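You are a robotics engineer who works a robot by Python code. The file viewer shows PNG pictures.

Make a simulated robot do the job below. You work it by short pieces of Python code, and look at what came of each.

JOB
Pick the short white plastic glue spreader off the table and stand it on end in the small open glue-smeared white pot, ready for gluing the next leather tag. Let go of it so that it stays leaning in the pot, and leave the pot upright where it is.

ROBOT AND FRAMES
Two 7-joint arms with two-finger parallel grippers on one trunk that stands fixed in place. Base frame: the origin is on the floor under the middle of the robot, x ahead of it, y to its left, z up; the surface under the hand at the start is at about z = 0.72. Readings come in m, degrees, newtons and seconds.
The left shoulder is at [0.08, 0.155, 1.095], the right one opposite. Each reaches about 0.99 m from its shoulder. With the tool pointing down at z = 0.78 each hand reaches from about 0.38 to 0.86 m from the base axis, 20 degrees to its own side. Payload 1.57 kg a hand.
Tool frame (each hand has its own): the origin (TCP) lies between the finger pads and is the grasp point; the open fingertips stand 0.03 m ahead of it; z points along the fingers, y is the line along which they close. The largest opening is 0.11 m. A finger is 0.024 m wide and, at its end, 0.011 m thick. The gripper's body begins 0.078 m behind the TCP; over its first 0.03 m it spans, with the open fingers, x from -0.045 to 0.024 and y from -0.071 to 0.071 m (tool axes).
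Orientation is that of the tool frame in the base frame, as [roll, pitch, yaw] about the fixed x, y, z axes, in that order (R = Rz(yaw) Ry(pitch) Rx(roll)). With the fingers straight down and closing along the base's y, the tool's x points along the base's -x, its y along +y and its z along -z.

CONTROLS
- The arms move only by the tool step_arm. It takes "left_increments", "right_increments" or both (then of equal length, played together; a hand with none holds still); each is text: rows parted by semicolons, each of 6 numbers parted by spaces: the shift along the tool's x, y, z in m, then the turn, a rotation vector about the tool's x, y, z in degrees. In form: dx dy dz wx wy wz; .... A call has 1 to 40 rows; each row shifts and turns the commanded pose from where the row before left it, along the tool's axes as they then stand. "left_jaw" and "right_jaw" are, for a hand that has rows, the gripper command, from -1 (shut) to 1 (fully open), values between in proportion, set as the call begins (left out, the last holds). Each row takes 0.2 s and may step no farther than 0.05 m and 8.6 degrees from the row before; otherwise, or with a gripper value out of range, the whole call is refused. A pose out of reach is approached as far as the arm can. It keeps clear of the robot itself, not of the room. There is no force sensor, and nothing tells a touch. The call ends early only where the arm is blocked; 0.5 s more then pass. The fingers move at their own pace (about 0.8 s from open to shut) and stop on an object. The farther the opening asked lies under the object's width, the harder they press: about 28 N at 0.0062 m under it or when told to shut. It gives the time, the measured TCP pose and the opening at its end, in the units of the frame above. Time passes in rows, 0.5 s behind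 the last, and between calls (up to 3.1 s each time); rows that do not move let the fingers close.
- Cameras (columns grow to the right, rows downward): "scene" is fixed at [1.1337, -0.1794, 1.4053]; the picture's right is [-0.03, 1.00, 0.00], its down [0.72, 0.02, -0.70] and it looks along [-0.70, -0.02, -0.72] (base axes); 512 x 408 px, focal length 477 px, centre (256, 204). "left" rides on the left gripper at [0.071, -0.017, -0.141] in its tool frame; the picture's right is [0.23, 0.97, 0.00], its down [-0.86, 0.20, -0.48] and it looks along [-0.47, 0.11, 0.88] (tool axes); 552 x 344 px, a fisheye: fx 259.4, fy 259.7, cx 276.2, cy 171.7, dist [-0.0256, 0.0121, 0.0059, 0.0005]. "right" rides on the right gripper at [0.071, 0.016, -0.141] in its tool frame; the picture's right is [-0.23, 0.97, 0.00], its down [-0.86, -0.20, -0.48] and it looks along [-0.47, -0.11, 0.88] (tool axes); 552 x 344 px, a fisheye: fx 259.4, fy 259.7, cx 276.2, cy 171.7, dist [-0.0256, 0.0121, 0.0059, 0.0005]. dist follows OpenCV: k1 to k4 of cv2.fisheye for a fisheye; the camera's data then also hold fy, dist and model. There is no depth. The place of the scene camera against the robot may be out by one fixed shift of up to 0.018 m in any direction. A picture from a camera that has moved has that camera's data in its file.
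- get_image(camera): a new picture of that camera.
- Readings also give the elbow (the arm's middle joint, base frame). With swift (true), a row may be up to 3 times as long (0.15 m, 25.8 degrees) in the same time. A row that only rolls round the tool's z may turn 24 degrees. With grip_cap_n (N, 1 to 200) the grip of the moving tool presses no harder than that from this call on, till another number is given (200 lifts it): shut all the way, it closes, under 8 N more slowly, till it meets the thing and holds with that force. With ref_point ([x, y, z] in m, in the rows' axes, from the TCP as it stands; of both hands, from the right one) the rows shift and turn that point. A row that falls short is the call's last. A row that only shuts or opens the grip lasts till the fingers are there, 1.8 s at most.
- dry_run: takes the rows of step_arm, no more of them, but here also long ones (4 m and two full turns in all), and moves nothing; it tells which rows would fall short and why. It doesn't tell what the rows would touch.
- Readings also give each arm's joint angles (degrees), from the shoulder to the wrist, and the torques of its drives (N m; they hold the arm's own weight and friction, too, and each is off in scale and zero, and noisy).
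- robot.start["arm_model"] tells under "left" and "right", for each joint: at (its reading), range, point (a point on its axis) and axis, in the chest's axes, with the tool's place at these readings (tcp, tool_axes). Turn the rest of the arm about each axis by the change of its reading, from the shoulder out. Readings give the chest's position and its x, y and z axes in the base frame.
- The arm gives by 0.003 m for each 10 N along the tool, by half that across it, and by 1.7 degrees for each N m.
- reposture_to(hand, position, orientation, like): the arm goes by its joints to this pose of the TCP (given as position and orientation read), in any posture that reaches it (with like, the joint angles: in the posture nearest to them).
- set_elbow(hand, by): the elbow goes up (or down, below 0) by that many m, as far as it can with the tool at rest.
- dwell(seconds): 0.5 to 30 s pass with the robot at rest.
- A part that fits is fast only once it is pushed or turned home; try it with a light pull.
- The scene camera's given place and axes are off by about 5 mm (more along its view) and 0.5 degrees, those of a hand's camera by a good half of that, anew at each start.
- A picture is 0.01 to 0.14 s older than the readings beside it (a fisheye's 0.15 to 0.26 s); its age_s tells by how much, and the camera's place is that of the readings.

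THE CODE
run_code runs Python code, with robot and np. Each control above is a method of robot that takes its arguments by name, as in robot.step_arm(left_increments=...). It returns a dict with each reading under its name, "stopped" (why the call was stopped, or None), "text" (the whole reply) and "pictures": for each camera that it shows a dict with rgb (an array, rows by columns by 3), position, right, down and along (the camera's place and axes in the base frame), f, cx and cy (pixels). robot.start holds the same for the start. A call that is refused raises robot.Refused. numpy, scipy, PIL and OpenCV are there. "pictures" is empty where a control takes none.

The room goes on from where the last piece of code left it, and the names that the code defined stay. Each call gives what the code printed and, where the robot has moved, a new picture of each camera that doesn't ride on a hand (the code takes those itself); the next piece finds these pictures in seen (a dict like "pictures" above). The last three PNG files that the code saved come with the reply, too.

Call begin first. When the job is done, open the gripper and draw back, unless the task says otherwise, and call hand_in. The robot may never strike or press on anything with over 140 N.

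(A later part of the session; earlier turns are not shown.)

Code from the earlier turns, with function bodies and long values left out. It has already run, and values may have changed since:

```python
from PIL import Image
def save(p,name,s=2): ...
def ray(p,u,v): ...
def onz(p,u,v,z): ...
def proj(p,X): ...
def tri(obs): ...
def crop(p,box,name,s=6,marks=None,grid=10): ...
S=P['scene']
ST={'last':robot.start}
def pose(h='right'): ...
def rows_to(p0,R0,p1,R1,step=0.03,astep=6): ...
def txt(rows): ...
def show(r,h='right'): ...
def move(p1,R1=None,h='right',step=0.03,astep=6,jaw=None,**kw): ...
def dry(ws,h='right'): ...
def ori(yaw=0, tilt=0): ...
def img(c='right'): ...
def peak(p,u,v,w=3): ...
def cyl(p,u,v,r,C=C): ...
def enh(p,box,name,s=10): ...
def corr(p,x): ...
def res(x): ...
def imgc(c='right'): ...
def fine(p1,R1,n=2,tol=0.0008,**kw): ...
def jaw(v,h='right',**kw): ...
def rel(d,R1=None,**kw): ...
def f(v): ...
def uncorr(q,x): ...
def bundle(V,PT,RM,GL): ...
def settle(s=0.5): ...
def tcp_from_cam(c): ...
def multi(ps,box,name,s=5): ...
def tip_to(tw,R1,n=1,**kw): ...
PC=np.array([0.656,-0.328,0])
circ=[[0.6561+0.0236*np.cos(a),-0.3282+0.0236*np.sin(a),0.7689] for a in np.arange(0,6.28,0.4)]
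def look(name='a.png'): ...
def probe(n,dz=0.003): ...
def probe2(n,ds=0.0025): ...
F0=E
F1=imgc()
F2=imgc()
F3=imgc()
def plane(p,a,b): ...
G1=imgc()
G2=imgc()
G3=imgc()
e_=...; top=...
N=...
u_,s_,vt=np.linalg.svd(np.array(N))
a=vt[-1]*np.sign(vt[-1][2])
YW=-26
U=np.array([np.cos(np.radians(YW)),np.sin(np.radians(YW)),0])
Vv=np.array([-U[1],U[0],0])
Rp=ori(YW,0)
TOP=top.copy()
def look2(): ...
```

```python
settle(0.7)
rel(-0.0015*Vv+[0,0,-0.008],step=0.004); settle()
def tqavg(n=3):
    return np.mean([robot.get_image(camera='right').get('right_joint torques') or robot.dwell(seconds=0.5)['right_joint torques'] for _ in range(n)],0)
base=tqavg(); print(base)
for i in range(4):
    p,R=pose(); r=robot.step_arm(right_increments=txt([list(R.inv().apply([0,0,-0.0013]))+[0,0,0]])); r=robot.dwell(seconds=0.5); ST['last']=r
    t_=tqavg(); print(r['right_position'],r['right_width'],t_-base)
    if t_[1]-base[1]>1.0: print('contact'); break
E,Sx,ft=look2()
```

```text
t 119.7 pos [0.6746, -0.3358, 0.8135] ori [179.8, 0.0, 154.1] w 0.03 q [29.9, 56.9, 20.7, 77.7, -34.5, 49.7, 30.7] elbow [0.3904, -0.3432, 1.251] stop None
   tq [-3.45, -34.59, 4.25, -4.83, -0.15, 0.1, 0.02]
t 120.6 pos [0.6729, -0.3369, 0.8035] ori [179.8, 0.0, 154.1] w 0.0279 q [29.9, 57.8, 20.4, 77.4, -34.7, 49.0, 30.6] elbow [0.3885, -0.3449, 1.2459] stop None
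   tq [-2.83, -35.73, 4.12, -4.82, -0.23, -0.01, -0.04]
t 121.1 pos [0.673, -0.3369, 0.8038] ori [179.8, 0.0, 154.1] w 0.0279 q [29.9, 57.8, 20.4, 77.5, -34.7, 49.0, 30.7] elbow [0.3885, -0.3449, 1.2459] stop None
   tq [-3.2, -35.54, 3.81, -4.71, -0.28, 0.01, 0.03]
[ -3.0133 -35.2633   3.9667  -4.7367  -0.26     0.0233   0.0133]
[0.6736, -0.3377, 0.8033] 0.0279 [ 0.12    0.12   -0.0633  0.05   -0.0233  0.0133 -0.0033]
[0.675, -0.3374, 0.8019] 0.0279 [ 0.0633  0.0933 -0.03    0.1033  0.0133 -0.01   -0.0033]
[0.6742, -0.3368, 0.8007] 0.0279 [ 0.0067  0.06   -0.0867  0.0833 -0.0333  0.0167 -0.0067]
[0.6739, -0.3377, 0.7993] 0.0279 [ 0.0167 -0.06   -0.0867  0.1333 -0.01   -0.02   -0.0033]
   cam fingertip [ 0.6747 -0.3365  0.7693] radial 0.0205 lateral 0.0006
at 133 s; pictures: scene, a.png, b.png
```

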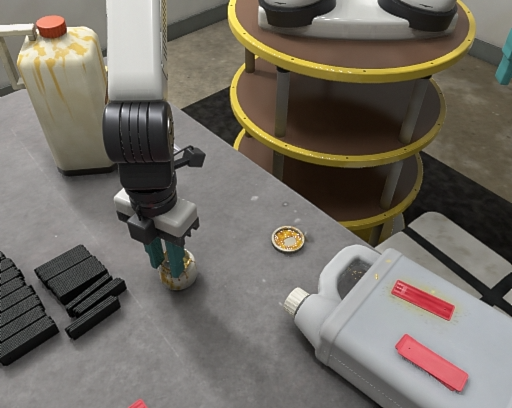

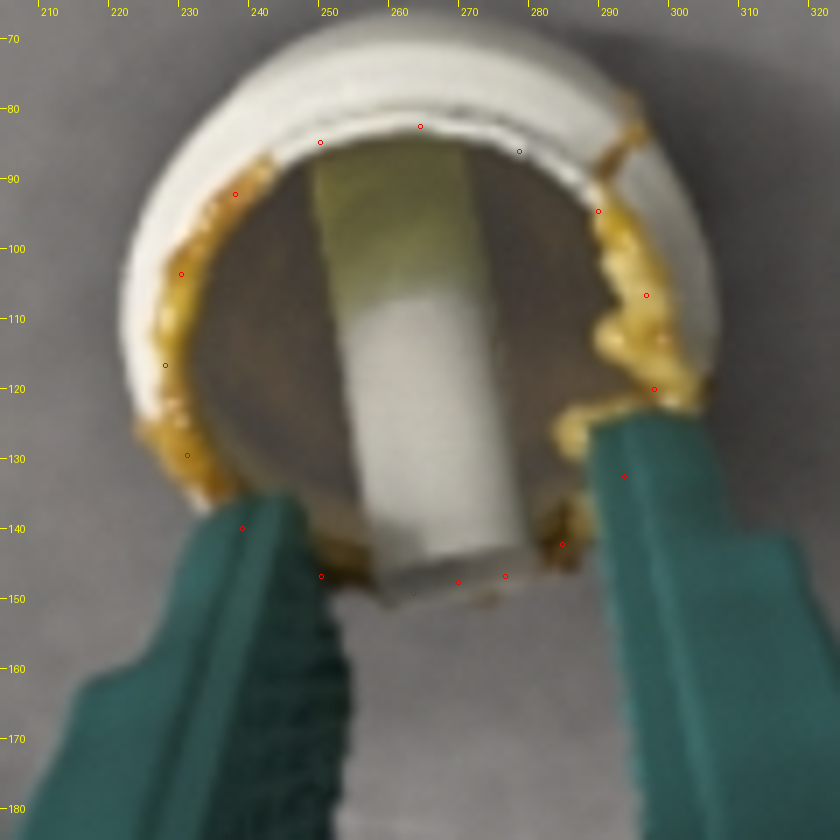

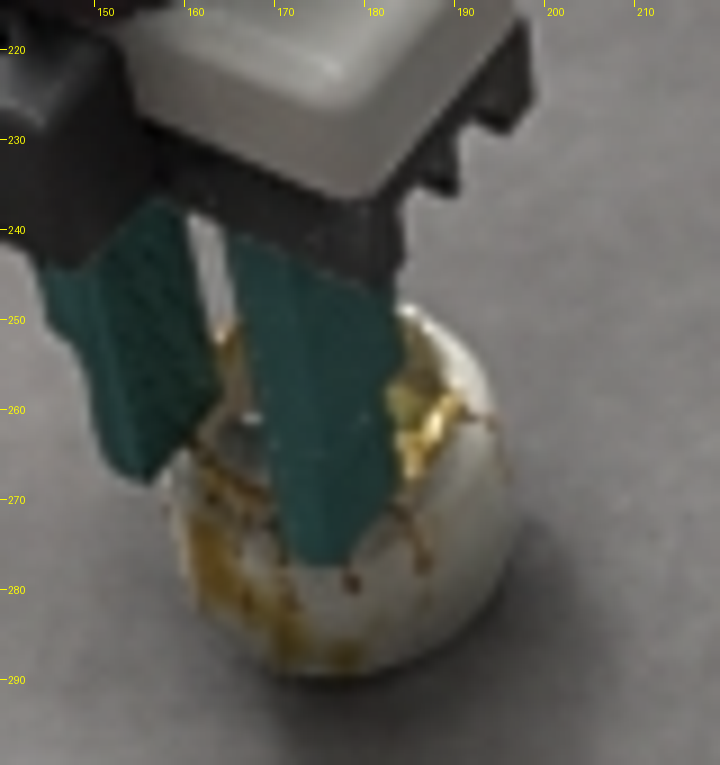

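```python
for i in range(3):
    p,R=pose(); r=robot.step_arm(right_increments=txt([list(R.inv().apply([0,0,-0.001]))+[0,0,0]])); r=robot.dwell(seconds=0.5); ST['last']=r
    t_=tqavg(); print(r['right_position'],r['right_width'],t_-base)
    if t_[1]-base[1]>0.6: print('contact'); break
E,Sx,ft=look2()
```

```text
[0.6745, -0.3371, 0.798] 0.0279 [ 0.0033  0.59   -0.0067  0.44    0.1033  0.0333  0.01  ]
[0.674, -0.3371, 0.798] 0.0278 [ 0.5     2.5233 -0.6467  0.87    0.0033  0.1933  0.0067]
contact
   cam fingertip [ 0.6751 -0.3349  0.7694] radial 0.0202 lateral 0.0022
at 138 s; pictures: scene, a.png, b.png
```

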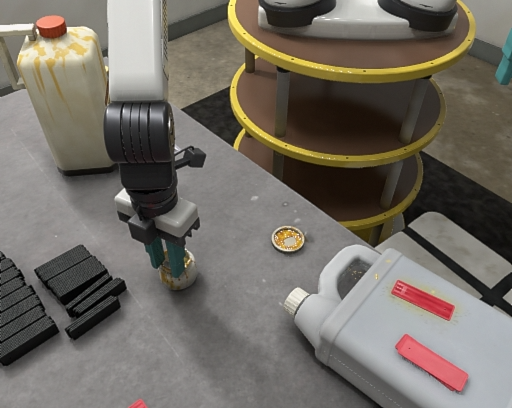

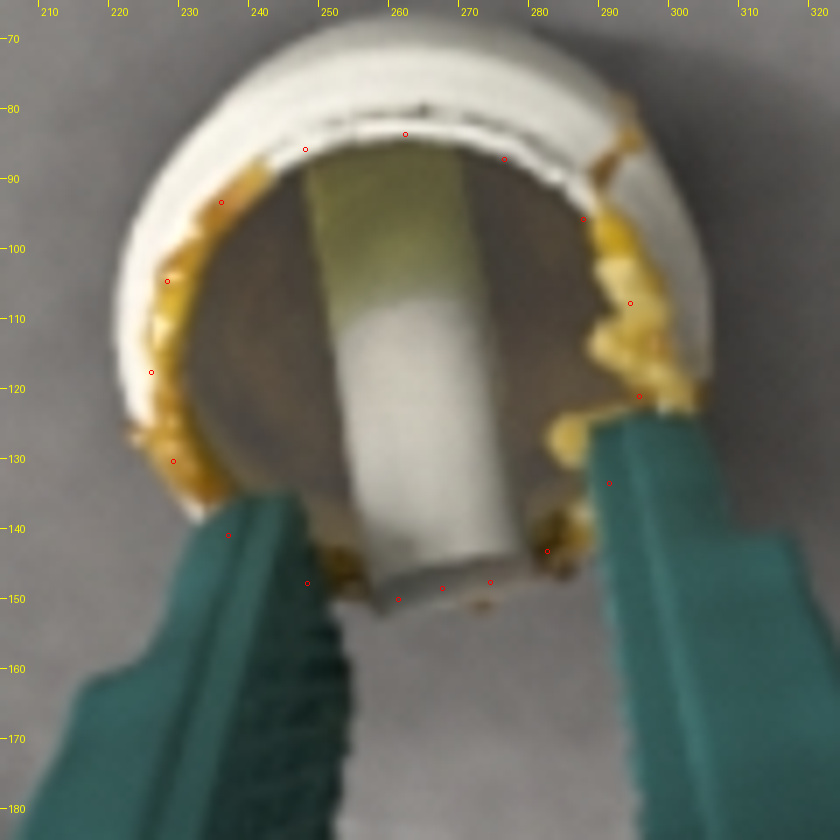

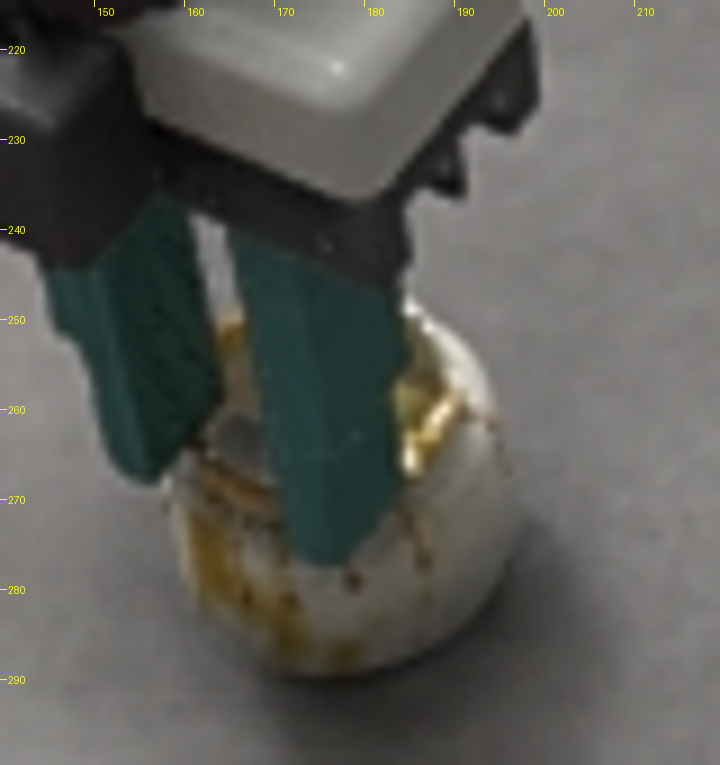

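```python
rel([0,0,0.0019]); settle()
rel(-0.0016*Vv); settle(); print(tqavg()-base)
jaw(-1,grip_cap_n=10); settle(); print(tqavg()-base)
E,Sx,ft=look2(); H0=E
```

```text
t 138.2 pos [0.6733, -0.3364, 0.7971] ori [179.8, 0.0, 154.1] w 0.0279 q [29.8, 58.2, 20.0, 77.5, -34.8, 48.4, 30.8] elbow [0.393, -0.3448, 1.2386] stop None
   tq [-2.55, -34.35, 4.1, -4.73, -0.21, 0.06, -0.01]
t 138.7 pos [0.6734, -0.3364, 0.7971] ori [179.8, 0.0, 154.1] w 0.0279 q [29.8, 58.3, 20.1, 77.5, -34.8, 48.4, 30.8] elbow [0.3965, -0.3474, 1.2436] stop None
   tq [-3.11, -34.86, 3.91, -4.76, -0.29, -0.03, 0.0]
t 139.1 pos [0.6735, -0.3379, 0.7988] ori [179.8, 0.0, 154.1] w 0.0279 q [29.9, 58.3, 20.1, 77.4, -34.8, 48.5, 30.6] elbow [0.3913, -0.3445, 1.2434] stop None
   tq [-2.78, -34.82, 3.94, -4.9, -0.18, 0.04, -0.01]
t 139.6 pos [0.6735, -0.3378, 0.7988] ori [179.8, 0.0, 154.1] w 0.0279 q [29.9, 58.3, 20.1, 77.4, -34.8, 48.4, 30.6] elbow [0.3913, -0.3445, 1.2434] stop None
   tq [-3.17, -35.19, 3.77, -4.6, -0.26, 0.04, 0.04]
[-0.0933 -0.0067 -0.08    0.0367  0.      0.      0.0133]
t 142.8 pos [0.6732, -0.3383, 0.7992] ori [-179.9, 0.1, 153.9] w 0.0154 q [29.7, 58.2, 19.8, 77.5, -34.9, 48.4, 30.9] elbow [0.3959, -0.3421, 1.2439] stop None
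t 143.4 pos [0.6733, -0.3383, 0.7993] ori [-179.9, 0.1, 153.9] w 0.0154 q [29.7, 58.2, 19.8, 77.5, -34.9, 48.4, 30.9] elbow [0.3959, -0.3421, 1.2439] stop None
   tq [-2.93, -35.12, 3.91, -4.61, -0.3, -0.02, 0.02]
[ 0.1633  0.0967 -0.3133  0.0567 -0.0333 -0.0267  0.    ]
   cam fingertip [ 0.6748 -0.3377  0.7696] radial 0.0212 lateral -0.0005
at 145 s; pictures: scene, a.png, b.png
```

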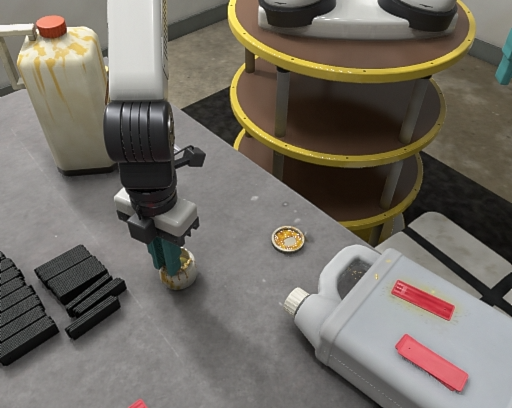

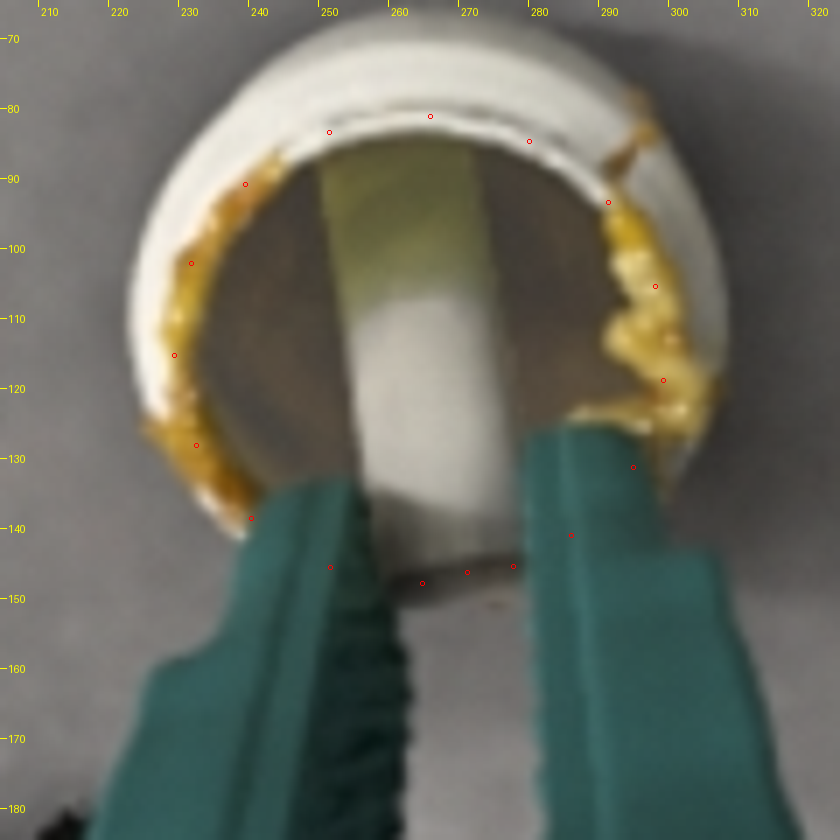

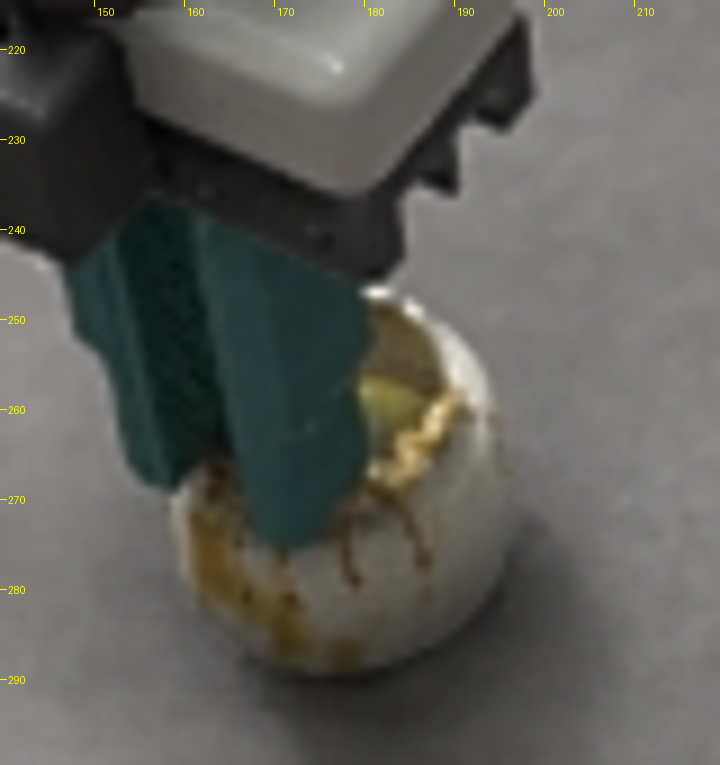

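```python
TOPT=np.array([0.001,0,0.0238]); AX=np.array([np.sin(np.radians(45)),0,np.cos(np.radians(45))]); TIP=TOPT+0.063*AX; END=TOPT
p,R=pose(); t0=p+R.apply(TIP); print(t0,(t0-PC)@U,(t0-PC)@Vv)
OFF=t0-(PC-0.0245*U+[0,0,0.7315]); OFF=OFF-(OFF@Vv)*Vv+Vv*((t0-PC)@Vv); print(OFF)
def path(ws):
    p,R=pose(); rows=[]
    for lam,rt,zt,n in ws:
        R1=ori(YW,45-lam); p1=PC+rt*U+[0,0,zt]+OFF-R1.apply(TIP)
        rr=rows_to(p,R,p1,R1,np.linalg.norm(p1-p)/n*1.001,6); rows+=rr; p,R=p1,R1
    r=robot.step_arm(right_increments=txt(rows)); ST['last']=r; settle()
    p,R=pose(); t=p+R.apply(TIP)-OFF; print('   tip radial %.4f lat %.4f z %.4f'%((t-PC)@U,(t-PC)@Vv,t[2]))
path([(44,-0.0235,0.7335,2),(38,-0.018,0.7335,4),(32,-0.012,0.7335,4)])
E,Sx,ft=look2(); H1=E
```

```text
[ 0.6325 -0.3184  0.7309] -0.02536414799087339 -0.00171375946211852
[-0.0015 -0.0012 -0.0006]
t 147.7 pos [0.6693, -0.337, 0.8081] ori [-179.9, 12.8, 154.0] w 0.0154 q [26.3, 50.7, 13.2, 92.5, -45.0, 28.8, 44.2] elbow [0.3757, -0.3265, 1.2868] stop None
   tq [-2.85, -32.68, 3.19, -4.51, -0.32, -0.11, 0.0]
   tip radial -0.0125 lat -0.0007 z 0.7320
   cam fingertip [ 0.676  -0.3381  0.7816] radial 0.0224 lateral -0.0003
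at 148 s; pictures: scene, a.png, b.png
```

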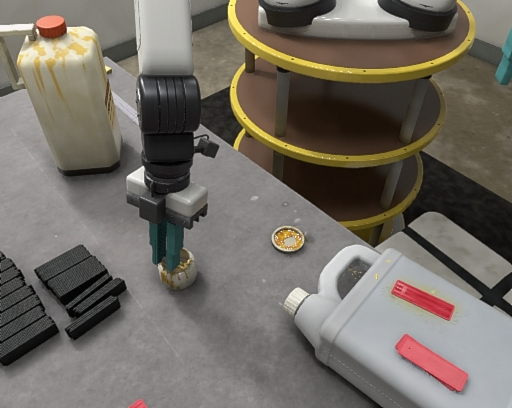

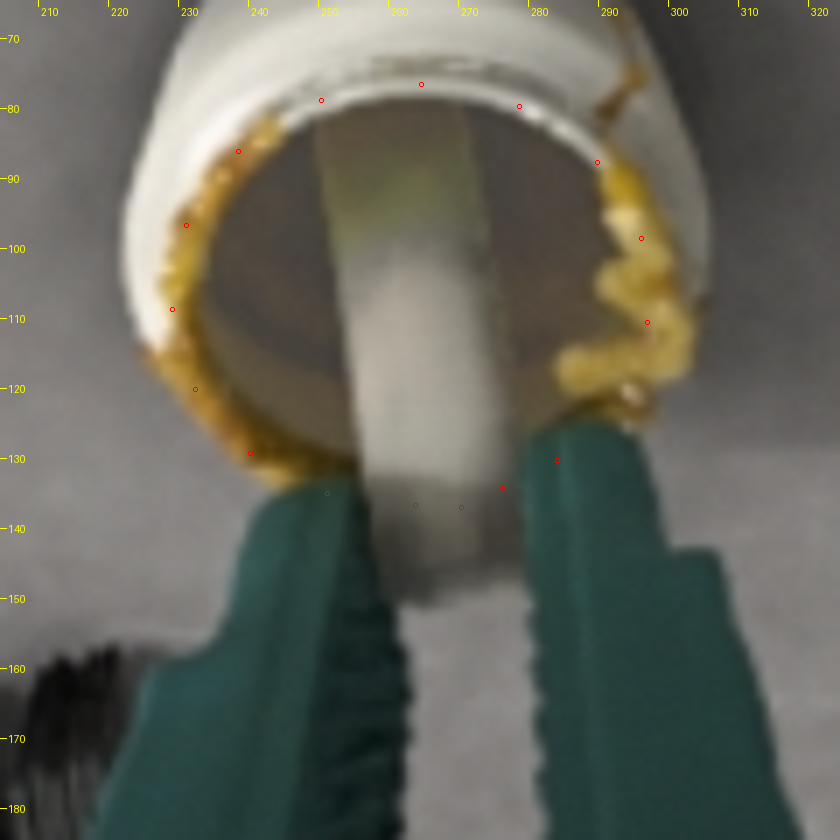

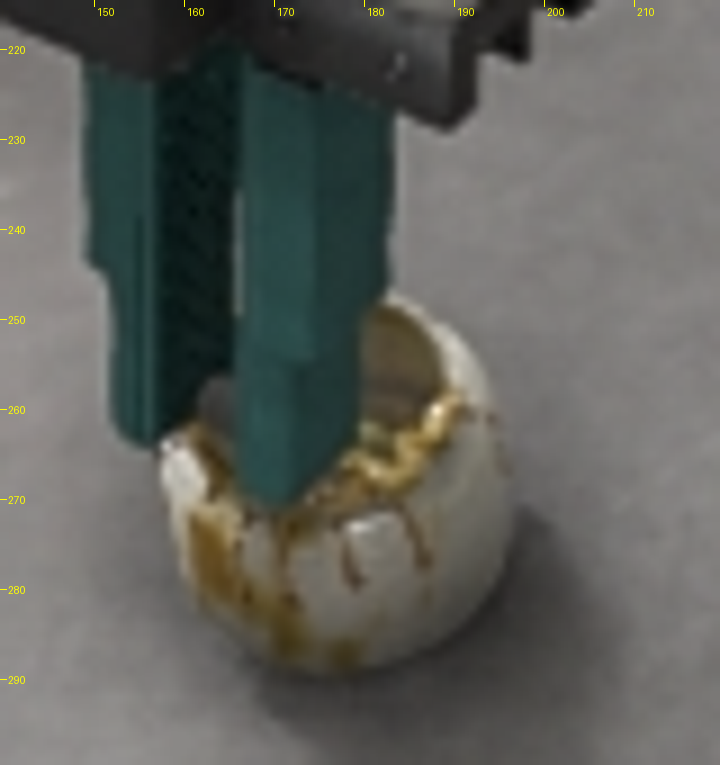

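```python
path([(24,-0.006,0.7335,5),(16,0.0005,0.733,5)])
E,Sx,ft=look2(); H2=E
multi([H0,H1,H2],(215,55,315,175),'c.png',4)
```

```text
t 150.7 pos [0.6607, -0.333, 0.8158] ori [-179.9, 29.1, 154.2] w 0.0154 q [-6.3, 50.7, -30.3, 107.9, -52.3, -8.2, 69.8] elbow [0.4034, -0.1719, 1.3162] stop None
   tq [-2.66, -29.07, -1.44, -3.91, -0.16, -0.1, 0.02]
   tip radial 0.0007 lat -0.0009 z 0.7346
   cam fingertip [ 0.6742 -0.3379  0.7915] radial 0.0207 lateral -0.0009
at 151 s; pictures: scene, a.png, b.png, c.png
```

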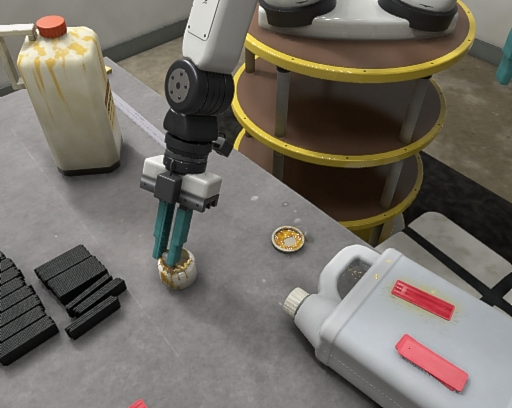

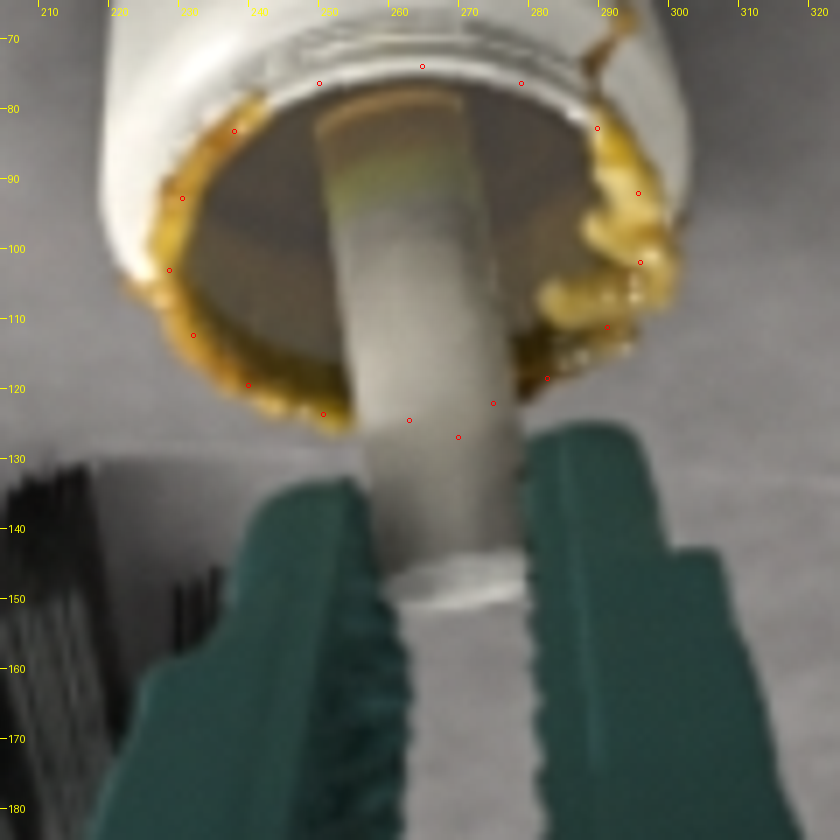

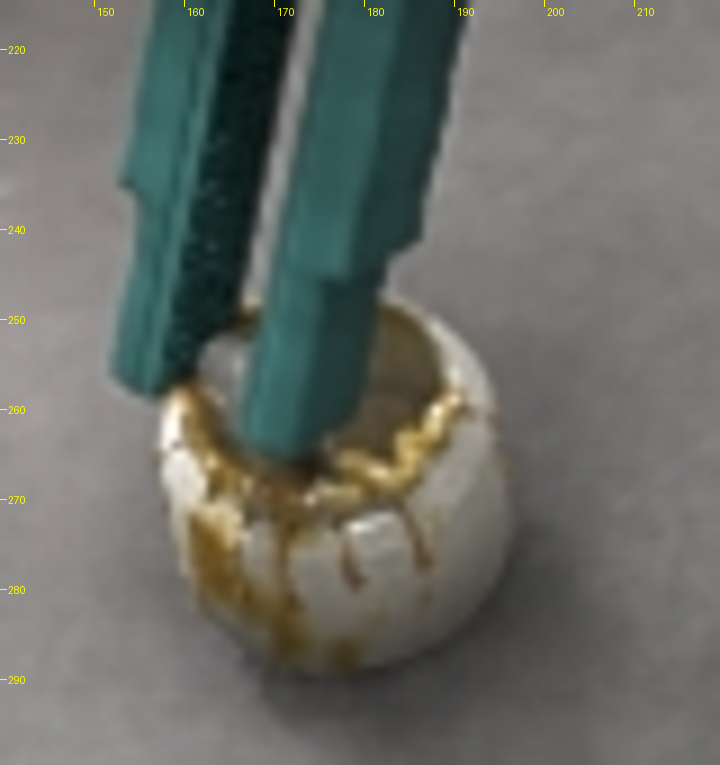

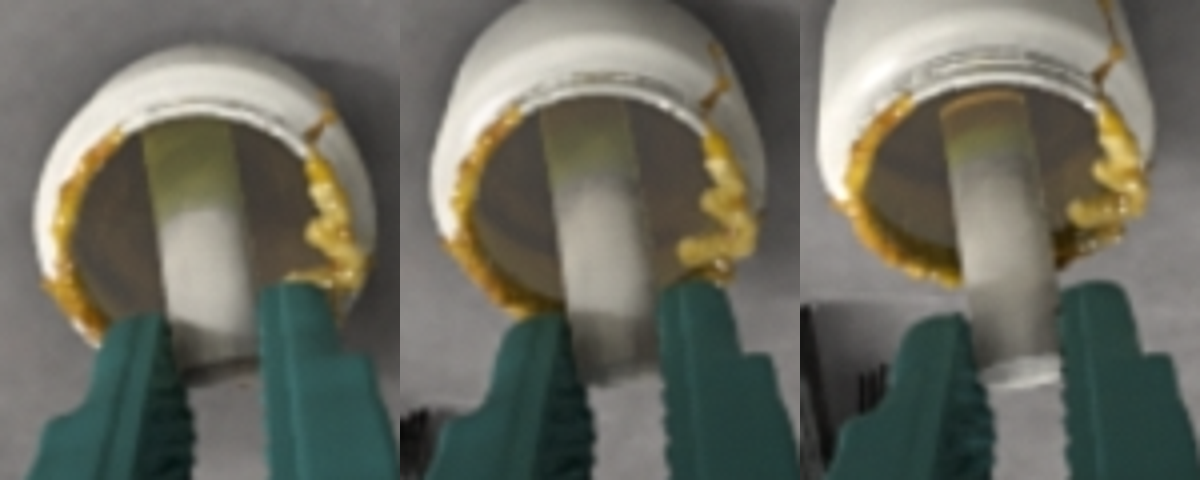

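```python
pc,Rc=tcp_from_cam(H2); print(proj(H2,pc+Rc.apply(TIP)),proj(H2,pc+Rc.apply(TOPT)))
base=tqavg(); HS=[H2]
for i in range(8):
    p,R=pose(); r=robot.step_arm(right_increments=txt([list(R.inv().apply([0,0,-0.0012]))+[0,0,0]])); r=robot.dwell(seconds=0.5); ST['last']=r
    t_=tqavg(2); p,R=pose(); t=p+R.apply(TIP)-OFF
    print('radial %.4f lat %.4f z %.4f'%((t-PC)@U,(t-PC)@Vv,t[2]),r['right_width'],t_-base)
    HS.append(imgc())
    if t_[1]-base[1]>0.55 or abs(t_[3]-base[3])>0.3: print('contact'); break
multi(HS[-5:],(235,65,295,165),'c.png',5)
E,Sx,ft=look2()
```

```text
[258.4948  73.9565] [270.5701 146.5234]
radial 0.0003 lat -0.0010 z 0.7331 0.0154 [ 0.0217  0.0417 -0.08   -0.0567 -0.05   -0.0183  0.0017]
radial 0.0015 lat -0.0007 z 0.7305 0.0154 [-0.2133  0.0217 -0.125   0.0483  0.02   -0.0333 -0.0083]
radial 0.0009 lat -0.0005 z 0.7306 0.0154 [-0.0933  0.2217 -0.15    0.2433  0.     -0.0383 -0.0083]
radial 0.0016 lat -0.0008 z 0.7298 0.0154 [ 0.3617  3.6667  0.485   1.3383 -0.17    0.1467 -0.0183]
contact
   cam fingertip [ 0.6743 -0.3389  0.7859] radial 0.0212 lateral -0.0018
at 160 s; pictures: scene, c.png, a.png, b.png
```

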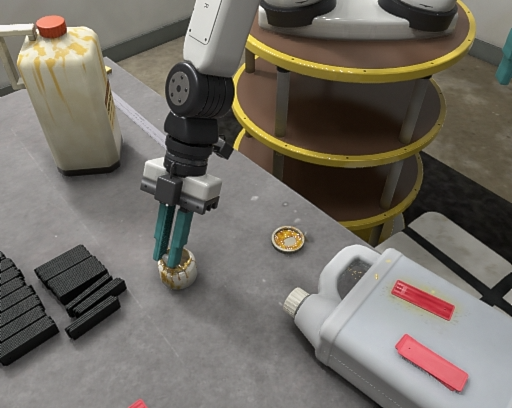

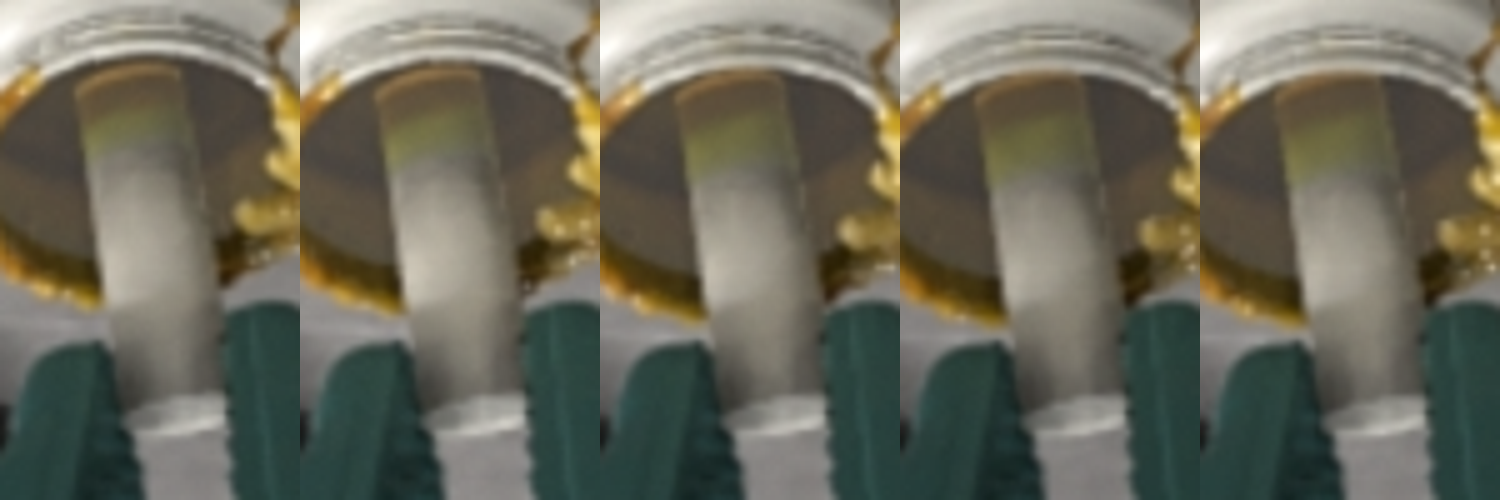

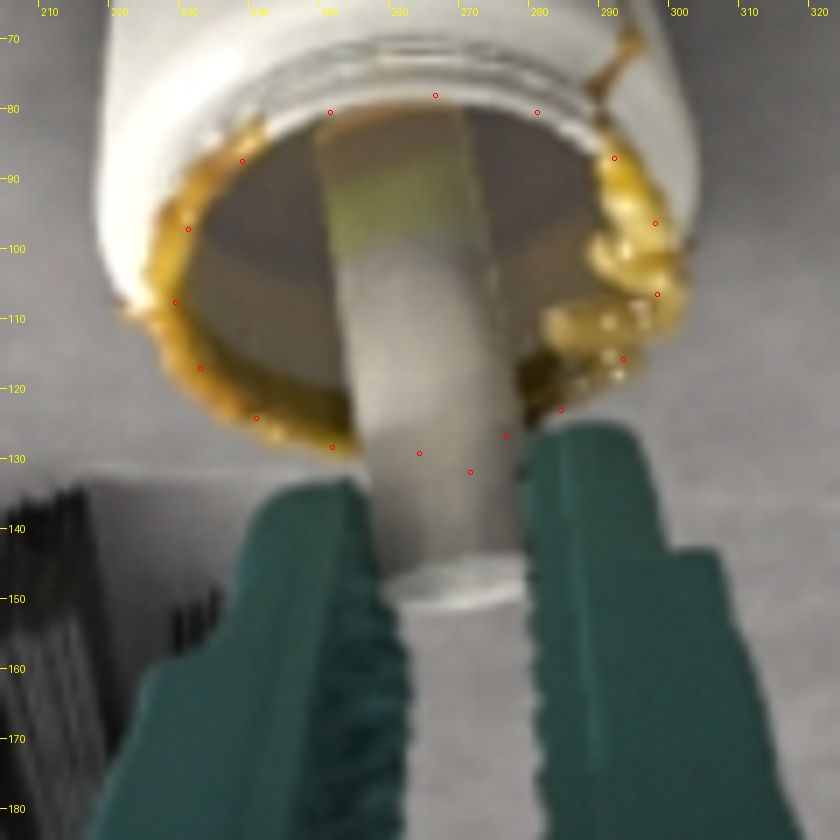

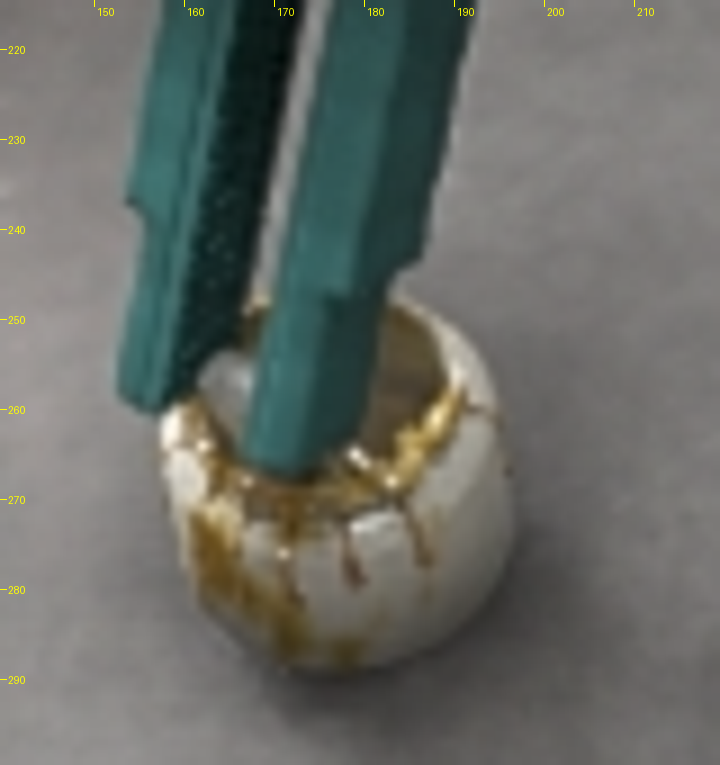

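```python
rel(0.002*U+[0,0,0.0006]); settle(); print(tqavg(2)-base)
J0=imgc()
jaw(-0.6); settle(1.5)
J1=imgc()
E,Sx,ft=look2()
multi([J0,J1],(215,55,315,175),'c.png',6)
```

```text
t 160.9 pos [0.6622, -0.3342, 0.8112] ori [-179.9, 29.1, 154.2] w 0.0154 q [-6.2, 51.4, -30.4, 107.4, -51.9, -8.5, 69.7] elbow [0.4112, -0.174, 1.3151] stop None
   tq [-2.57, -29.57, -0.94, -3.7, -0.28, -0.14, 0.05]
t 161.4 pos [0.6624, -0.334, 0.8112] ori [-180.0, 29.2, 154.1] w 0.0154 q [-6.2, 51.4, -30.4, 107.4, -51.9, -8.5, 69.7] elbow [0.4112, -0.174, 1.3151] stop None
   tq [-2.87, -28.98, -1.53, -4.05, -0.03, -0.24, 0.01]
[-0.1283 -0.1133 -0.175   0.0583  0.     -0.0383 -0.0183]
t 162.9 pos [0.6626, -0.3341, 0.8112] ori [-180.0, 29.3, 154.1] w 0.0224 q [-6.4, 51.6, -30.7, 107.5, -51.7, -8.8, 69.6] elbow [0.4086, -0.1716, 1.3103] stop None
t 164.4 pos [0.6626, -0.3342, 0.8112] ori [-180.0, 29.3, 154.1] w 0.0224 q [-6.4, 51.6, -30.7, 107.5, -51.7, -8.8, 69.6] elbow [0.4086, -0.1716, 1.3103] stop None
   tq [-2.85, -29.22, -1.36, -3.86, -0.14, -0.14, 0.0]
   cam fingertip [ 0.6756 -0.3387  0.7851] radial 0.0223 lateral -0.0010
at 164 s; pictures: scene, a.png, b.png, c.png
```

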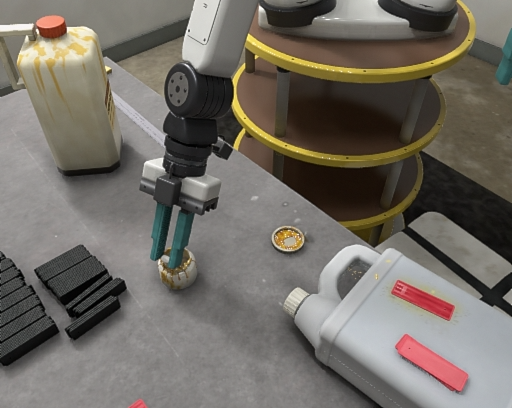

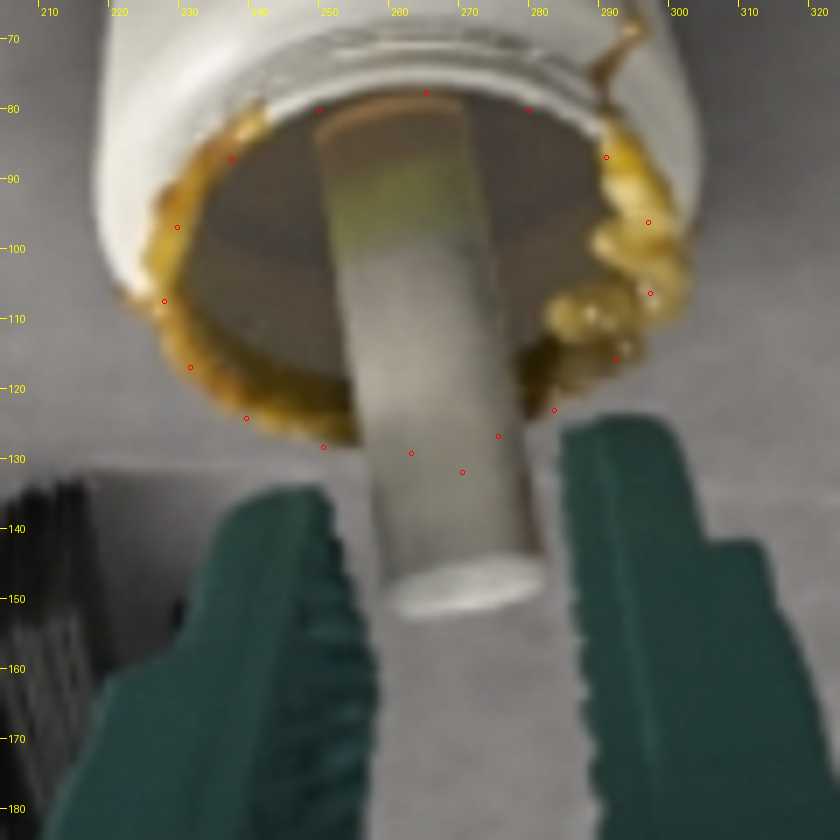

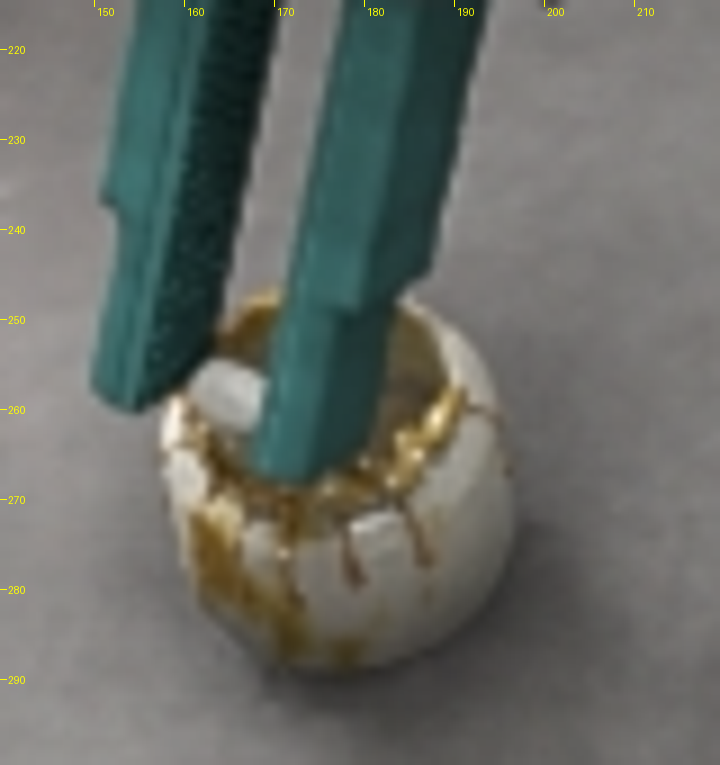

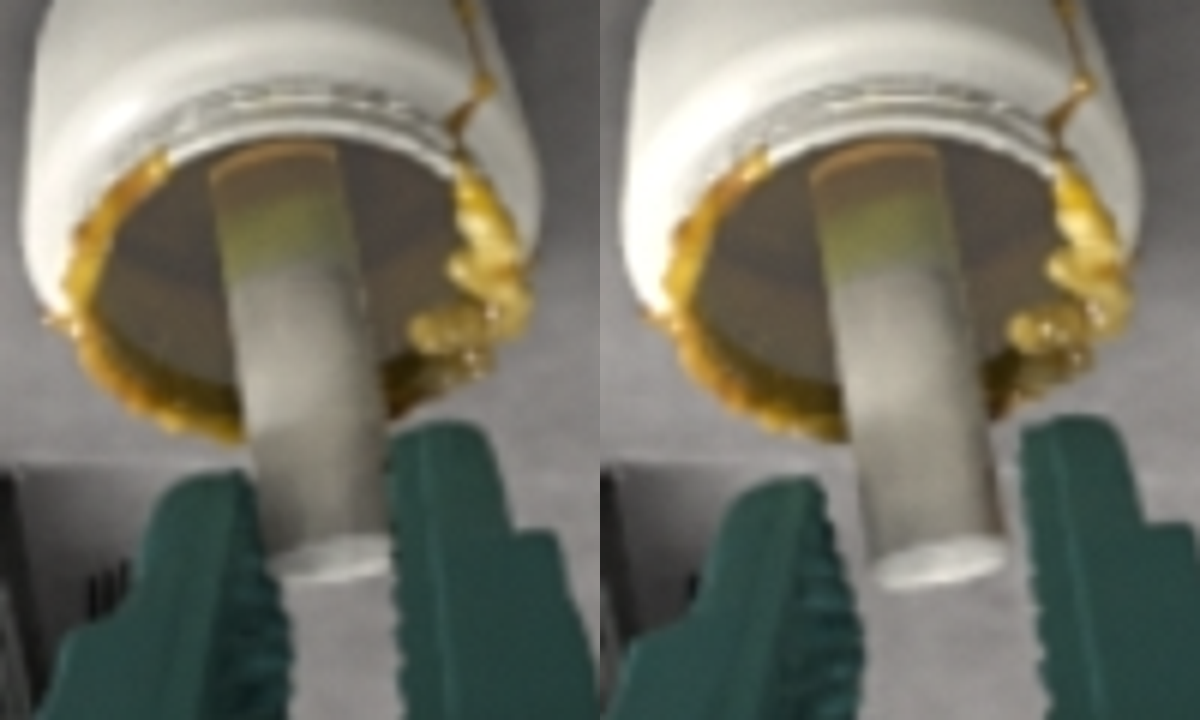

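```python
jaw(-0.2)
rel([0,0,0.04],step=0.01); jaw(1); settle()
K1=imgc(); settle(20); K2=imgc()
u=proj(K1,PC+[0,0,0.765]).astype(int); multi([K1,K2],(u[0]-50,max(0,u[1]-50),u[0]+50,u[1]+55),'a.png',6)
move([0.655,-0.335,0.87],ori(20,5),step=0.02,astep=5)
move([0.65,-0.345,0.85],ori(62,10),step=0.02,astep=5); settle()
K3=imgc(); u=proj(K3,PC+[0,0,0.765]).astype(int); crop(K3,(u[0]-55,max(0,u[1]-55),u[0]+55,u[1]+55),'b.png',8,marks=[proj(K3,c) for c in circ])
u=proj(K2,PC+[0,0,0.765]).astype(int); crop(K2,(u[0]-55,max(0,u[1]-55),u[0]+55,u[1]+55),'c.png',8)
```

```text
t 165.0 pos [0.6627, -0.3346, 0.8113] ori [179.6, 28.9, 153.9] w 0.0444 q [-5.6, 51.2, -29.9, 107.4, -52.2, -8.6, 69.7] elbow [0.4066, -0.1769, 1.3159] stop None
t 166.5 pos [0.6621, -0.3326, 0.8501] ori [179.6, 28.9, 153.9] w 0.0444 q [-1.8, 44.3, -23.4, 108.4, -55.2, -2.0, 68.6] elbow [0.379, -0.2006, 1.3472] stop None
   tq [-2.37, -28.3, -0.21, -4.54, -0.3, -0.13, -0.01]
t 167.6 pos [0.6617, -0.3318, 0.8508] ori [179.8, 29.2, 154.1] w 0.1098 q [-2.7, 44.6, -24.5, 108.6, -54.9, -2.6, 68.7] elbow [0.3796, -0.1955, 1.3431] stop None
t 168.1 pos [0.6618, -0.3317, 0.8509] ori [179.8, 29.2, 154.1] w 0.1098 q [-2.7, 44.6, -24.5, 108.6, -54.9, -2.6, 68.7] elbow [0.3796, -0.1955, 1.3431] stop None
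   tq [-2.61, -28.84, -0.31, -4.21, -0.27, -0.15, -0.02]
t 188.1 pos [0.6618, -0.3317, 0.8509] ori [179.8, 29.2, 154.1] w 0.1098 q [-2.7, 44.6, -24.5, 108.6, -54.9, -2.6, 68.7] elbow [0.3796, -0.1955, 1.3431] stop None
   tq [-2.67, -28.74, -0.52, -4.34, -0.24, -0.14, 0.0]
t 190.8 pos [0.6573, -0.3365, 0.8696] ori [179.7, 4.8, -160.2] w 0.1098 q [41.4, 51.2, 36.4, 86.6, -44.4, 50.5, -8.5] elbow [0.3383, -0.3872, 1.2809] stop None
t 192.9 pos [0.6484, -0.3464, 0.85] ori [-179.6, 10.1, -117.7] w 0.1098 q [51.1, 57.7, 47.6, 85.7, -48.6, 53.3, -52.9] elbow [0.3201, -0.4309, 1.2377] stop None
t 193.4 pos [0.6484, -0.3465, 0.8501] ori [-179.6, 10.1, -117.9] w 0.1098 q [51.1, 57.7, 47.6, 85.7, -48.6, 53.2, -52.8] elbow [0.3201, -0.4309, 1.2377] stop None
   tq [-2.6, -33.14, 6.42, -3.47, -0.09, -0.07, 0.05]
at 193 s; pictures: scene, a.png, b.png, c.png
```

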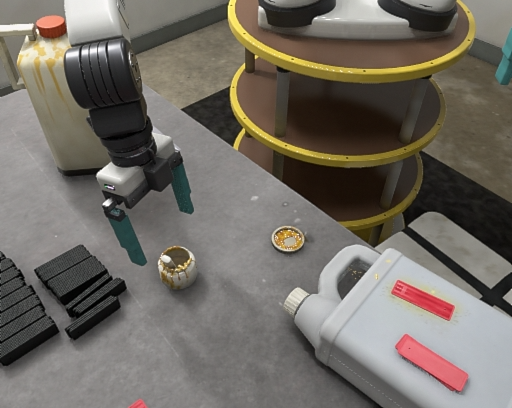

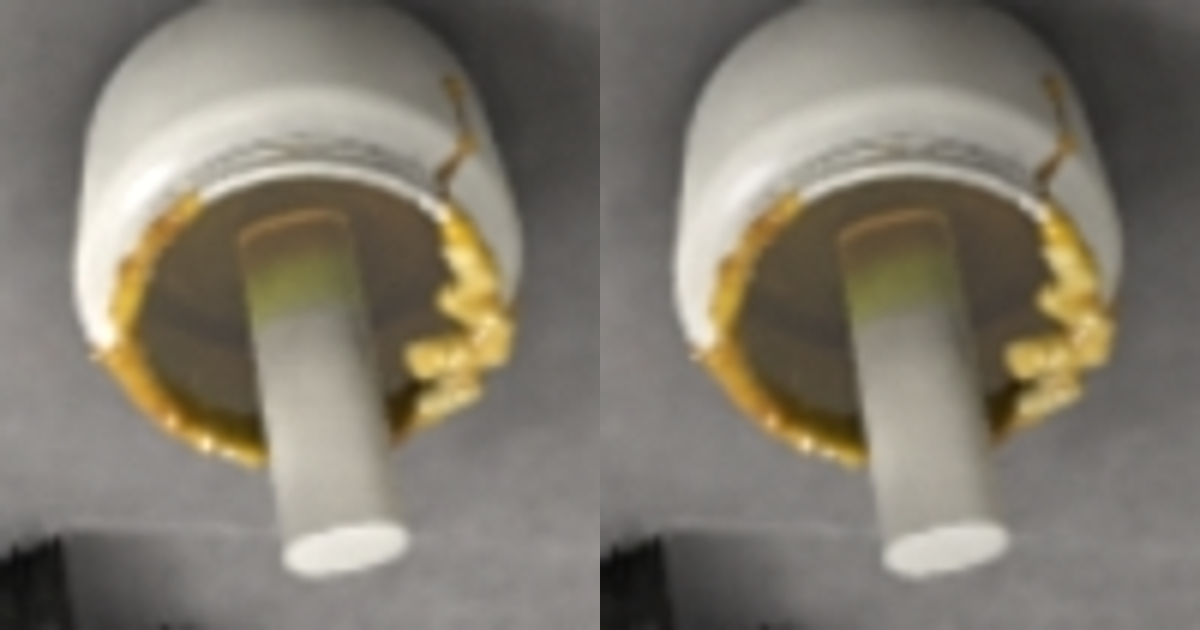

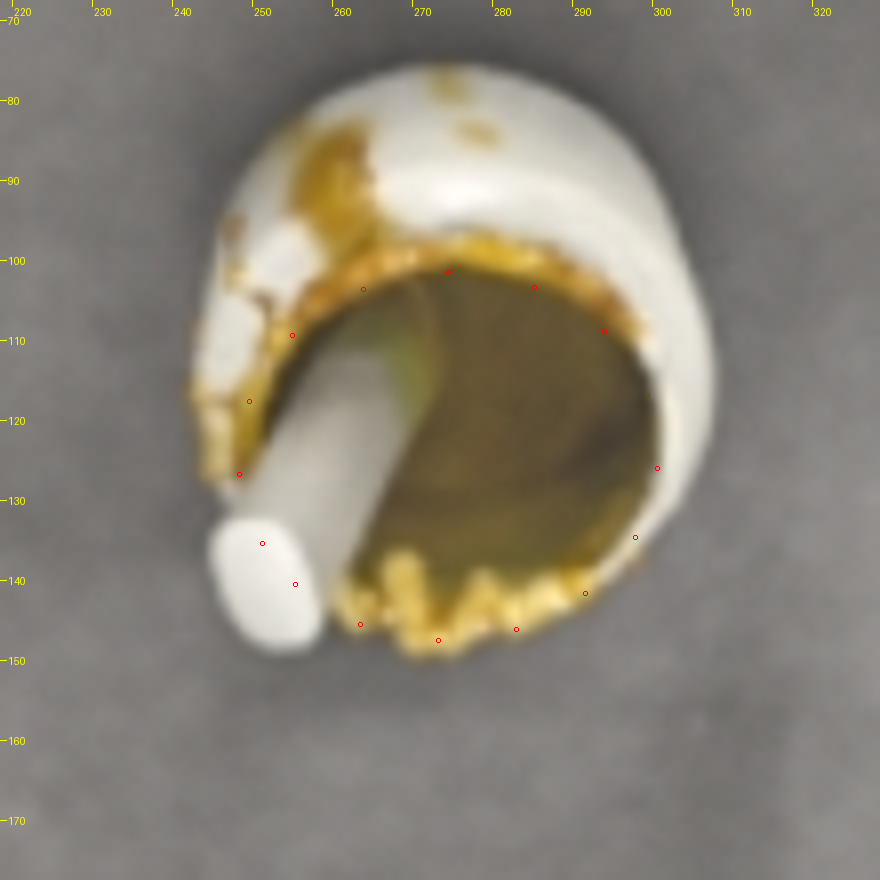

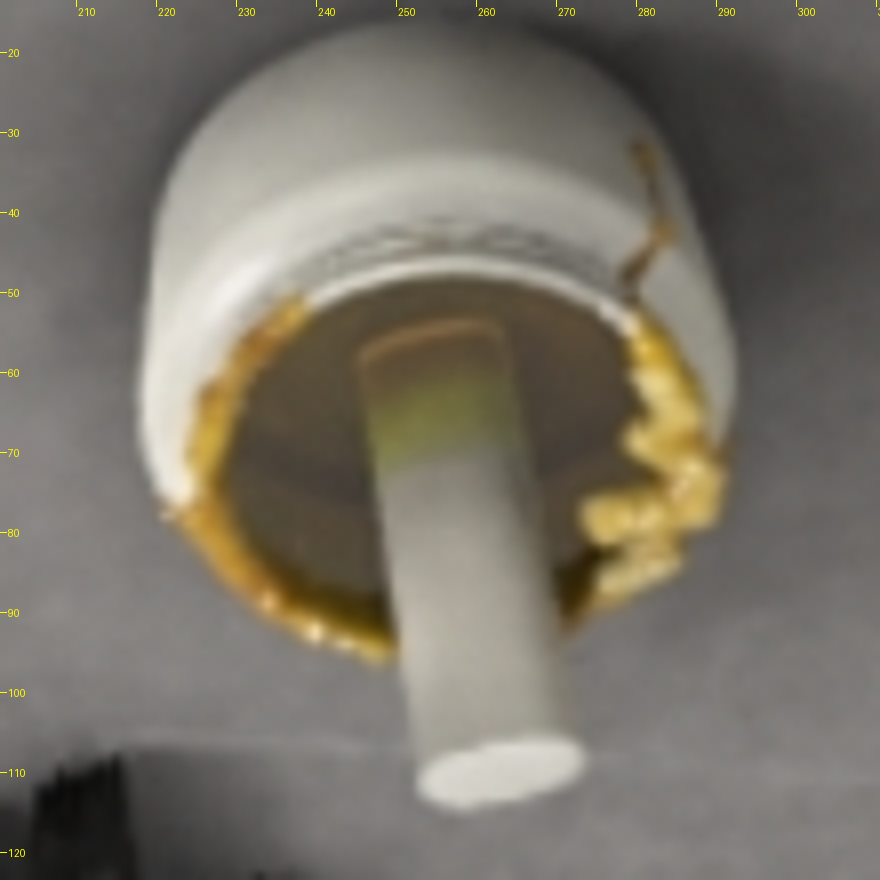

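```python
top,e_=tri([(K2,263,110),(K3,251.7,140.5),(J1,271,148.3)]); print(top,e_,'radial',(top-PC)@U)
N=[plane(K2,(263,110),(256.3,70)),plane(K3,(251.7,140.5),(264,115)),plane(J1,(271,148.3),(263,100))]
u_,s_,vt=np.linalg.svd(np.array(N)); a=vt[-1]*np.sign(vt[-1][2]); print(s_,'axis',a,'lean',np.degrees(np.arccos(a[2])),'tip',top-0.063*a-PC,'radial at rim',(top-a*(top[2]-0.768)/a[2]-PC)@U)
S7=imgc('scene')
move([0.65,-0.345,0.94],ori(40,5),step=0.02,astep=5)
move([0.58,-0.33,1.02],ori(0,0),step=0.025,astep=5); settle(10)
S8=imgc('scene'); multi([S,S7,S8],(145,235,210,300),'a.png',7)
d=np.abs(S8['rgb'].astype(int)-S['rgb'].astype(int)).mean(2); Image.fromarray(np.clip(d*4,0,255).astype(np.uint8)).resize((1024,816)).save('b.png')
```

```text
[ 0.6739 -0.3388  0.7898] [array([-0.4, -1.1]), array([-0.6,  1.3]), array([-0.9,  0.2])] radial 0.020790019728929066
[1.5503 0.7724 0.0014] axis [ 0.2177 -0.1022  0.9707] lean 13.913968318976151 tip [ 0.0042 -0.0043  0.7287] radial at rim 0.015387605679397075
t 194.9 pos [0.65, -0.3408, 0.9409] ori [-180.0, 4.8, -140.2] w 0.1098 q [46.1, 47.4, 45.2, 85.0, -43.3, 60.0, -30.1] elbow [0.3129, -0.3958, 1.3049] stop None
t 197.0 pos [0.5806, -0.3329, 1.0204] ori [179.8, 0.1, -180.0] w 0.1098 q [45.8, 31.5, 40.4, 94.6, -32.3, 62.9, 5.7] elbow [0.258, -0.3491, 1.39] stop None
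t 207.0 pos [0.581, -0.3328, 1.0202] ori [179.8, 0.0, -179.9] w 0.1098 q [45.7, 31.6, 40.4, 94.5, -32.3, 63.0, 5.5] elbow [0.2599, -0.3516, 1.386] stop None
   tq [-2.27, -26.71, 4.55, -5.33, -0.28, 0.06, 0.03]
at 207 s; pictures: scene, a.png, b.png
```

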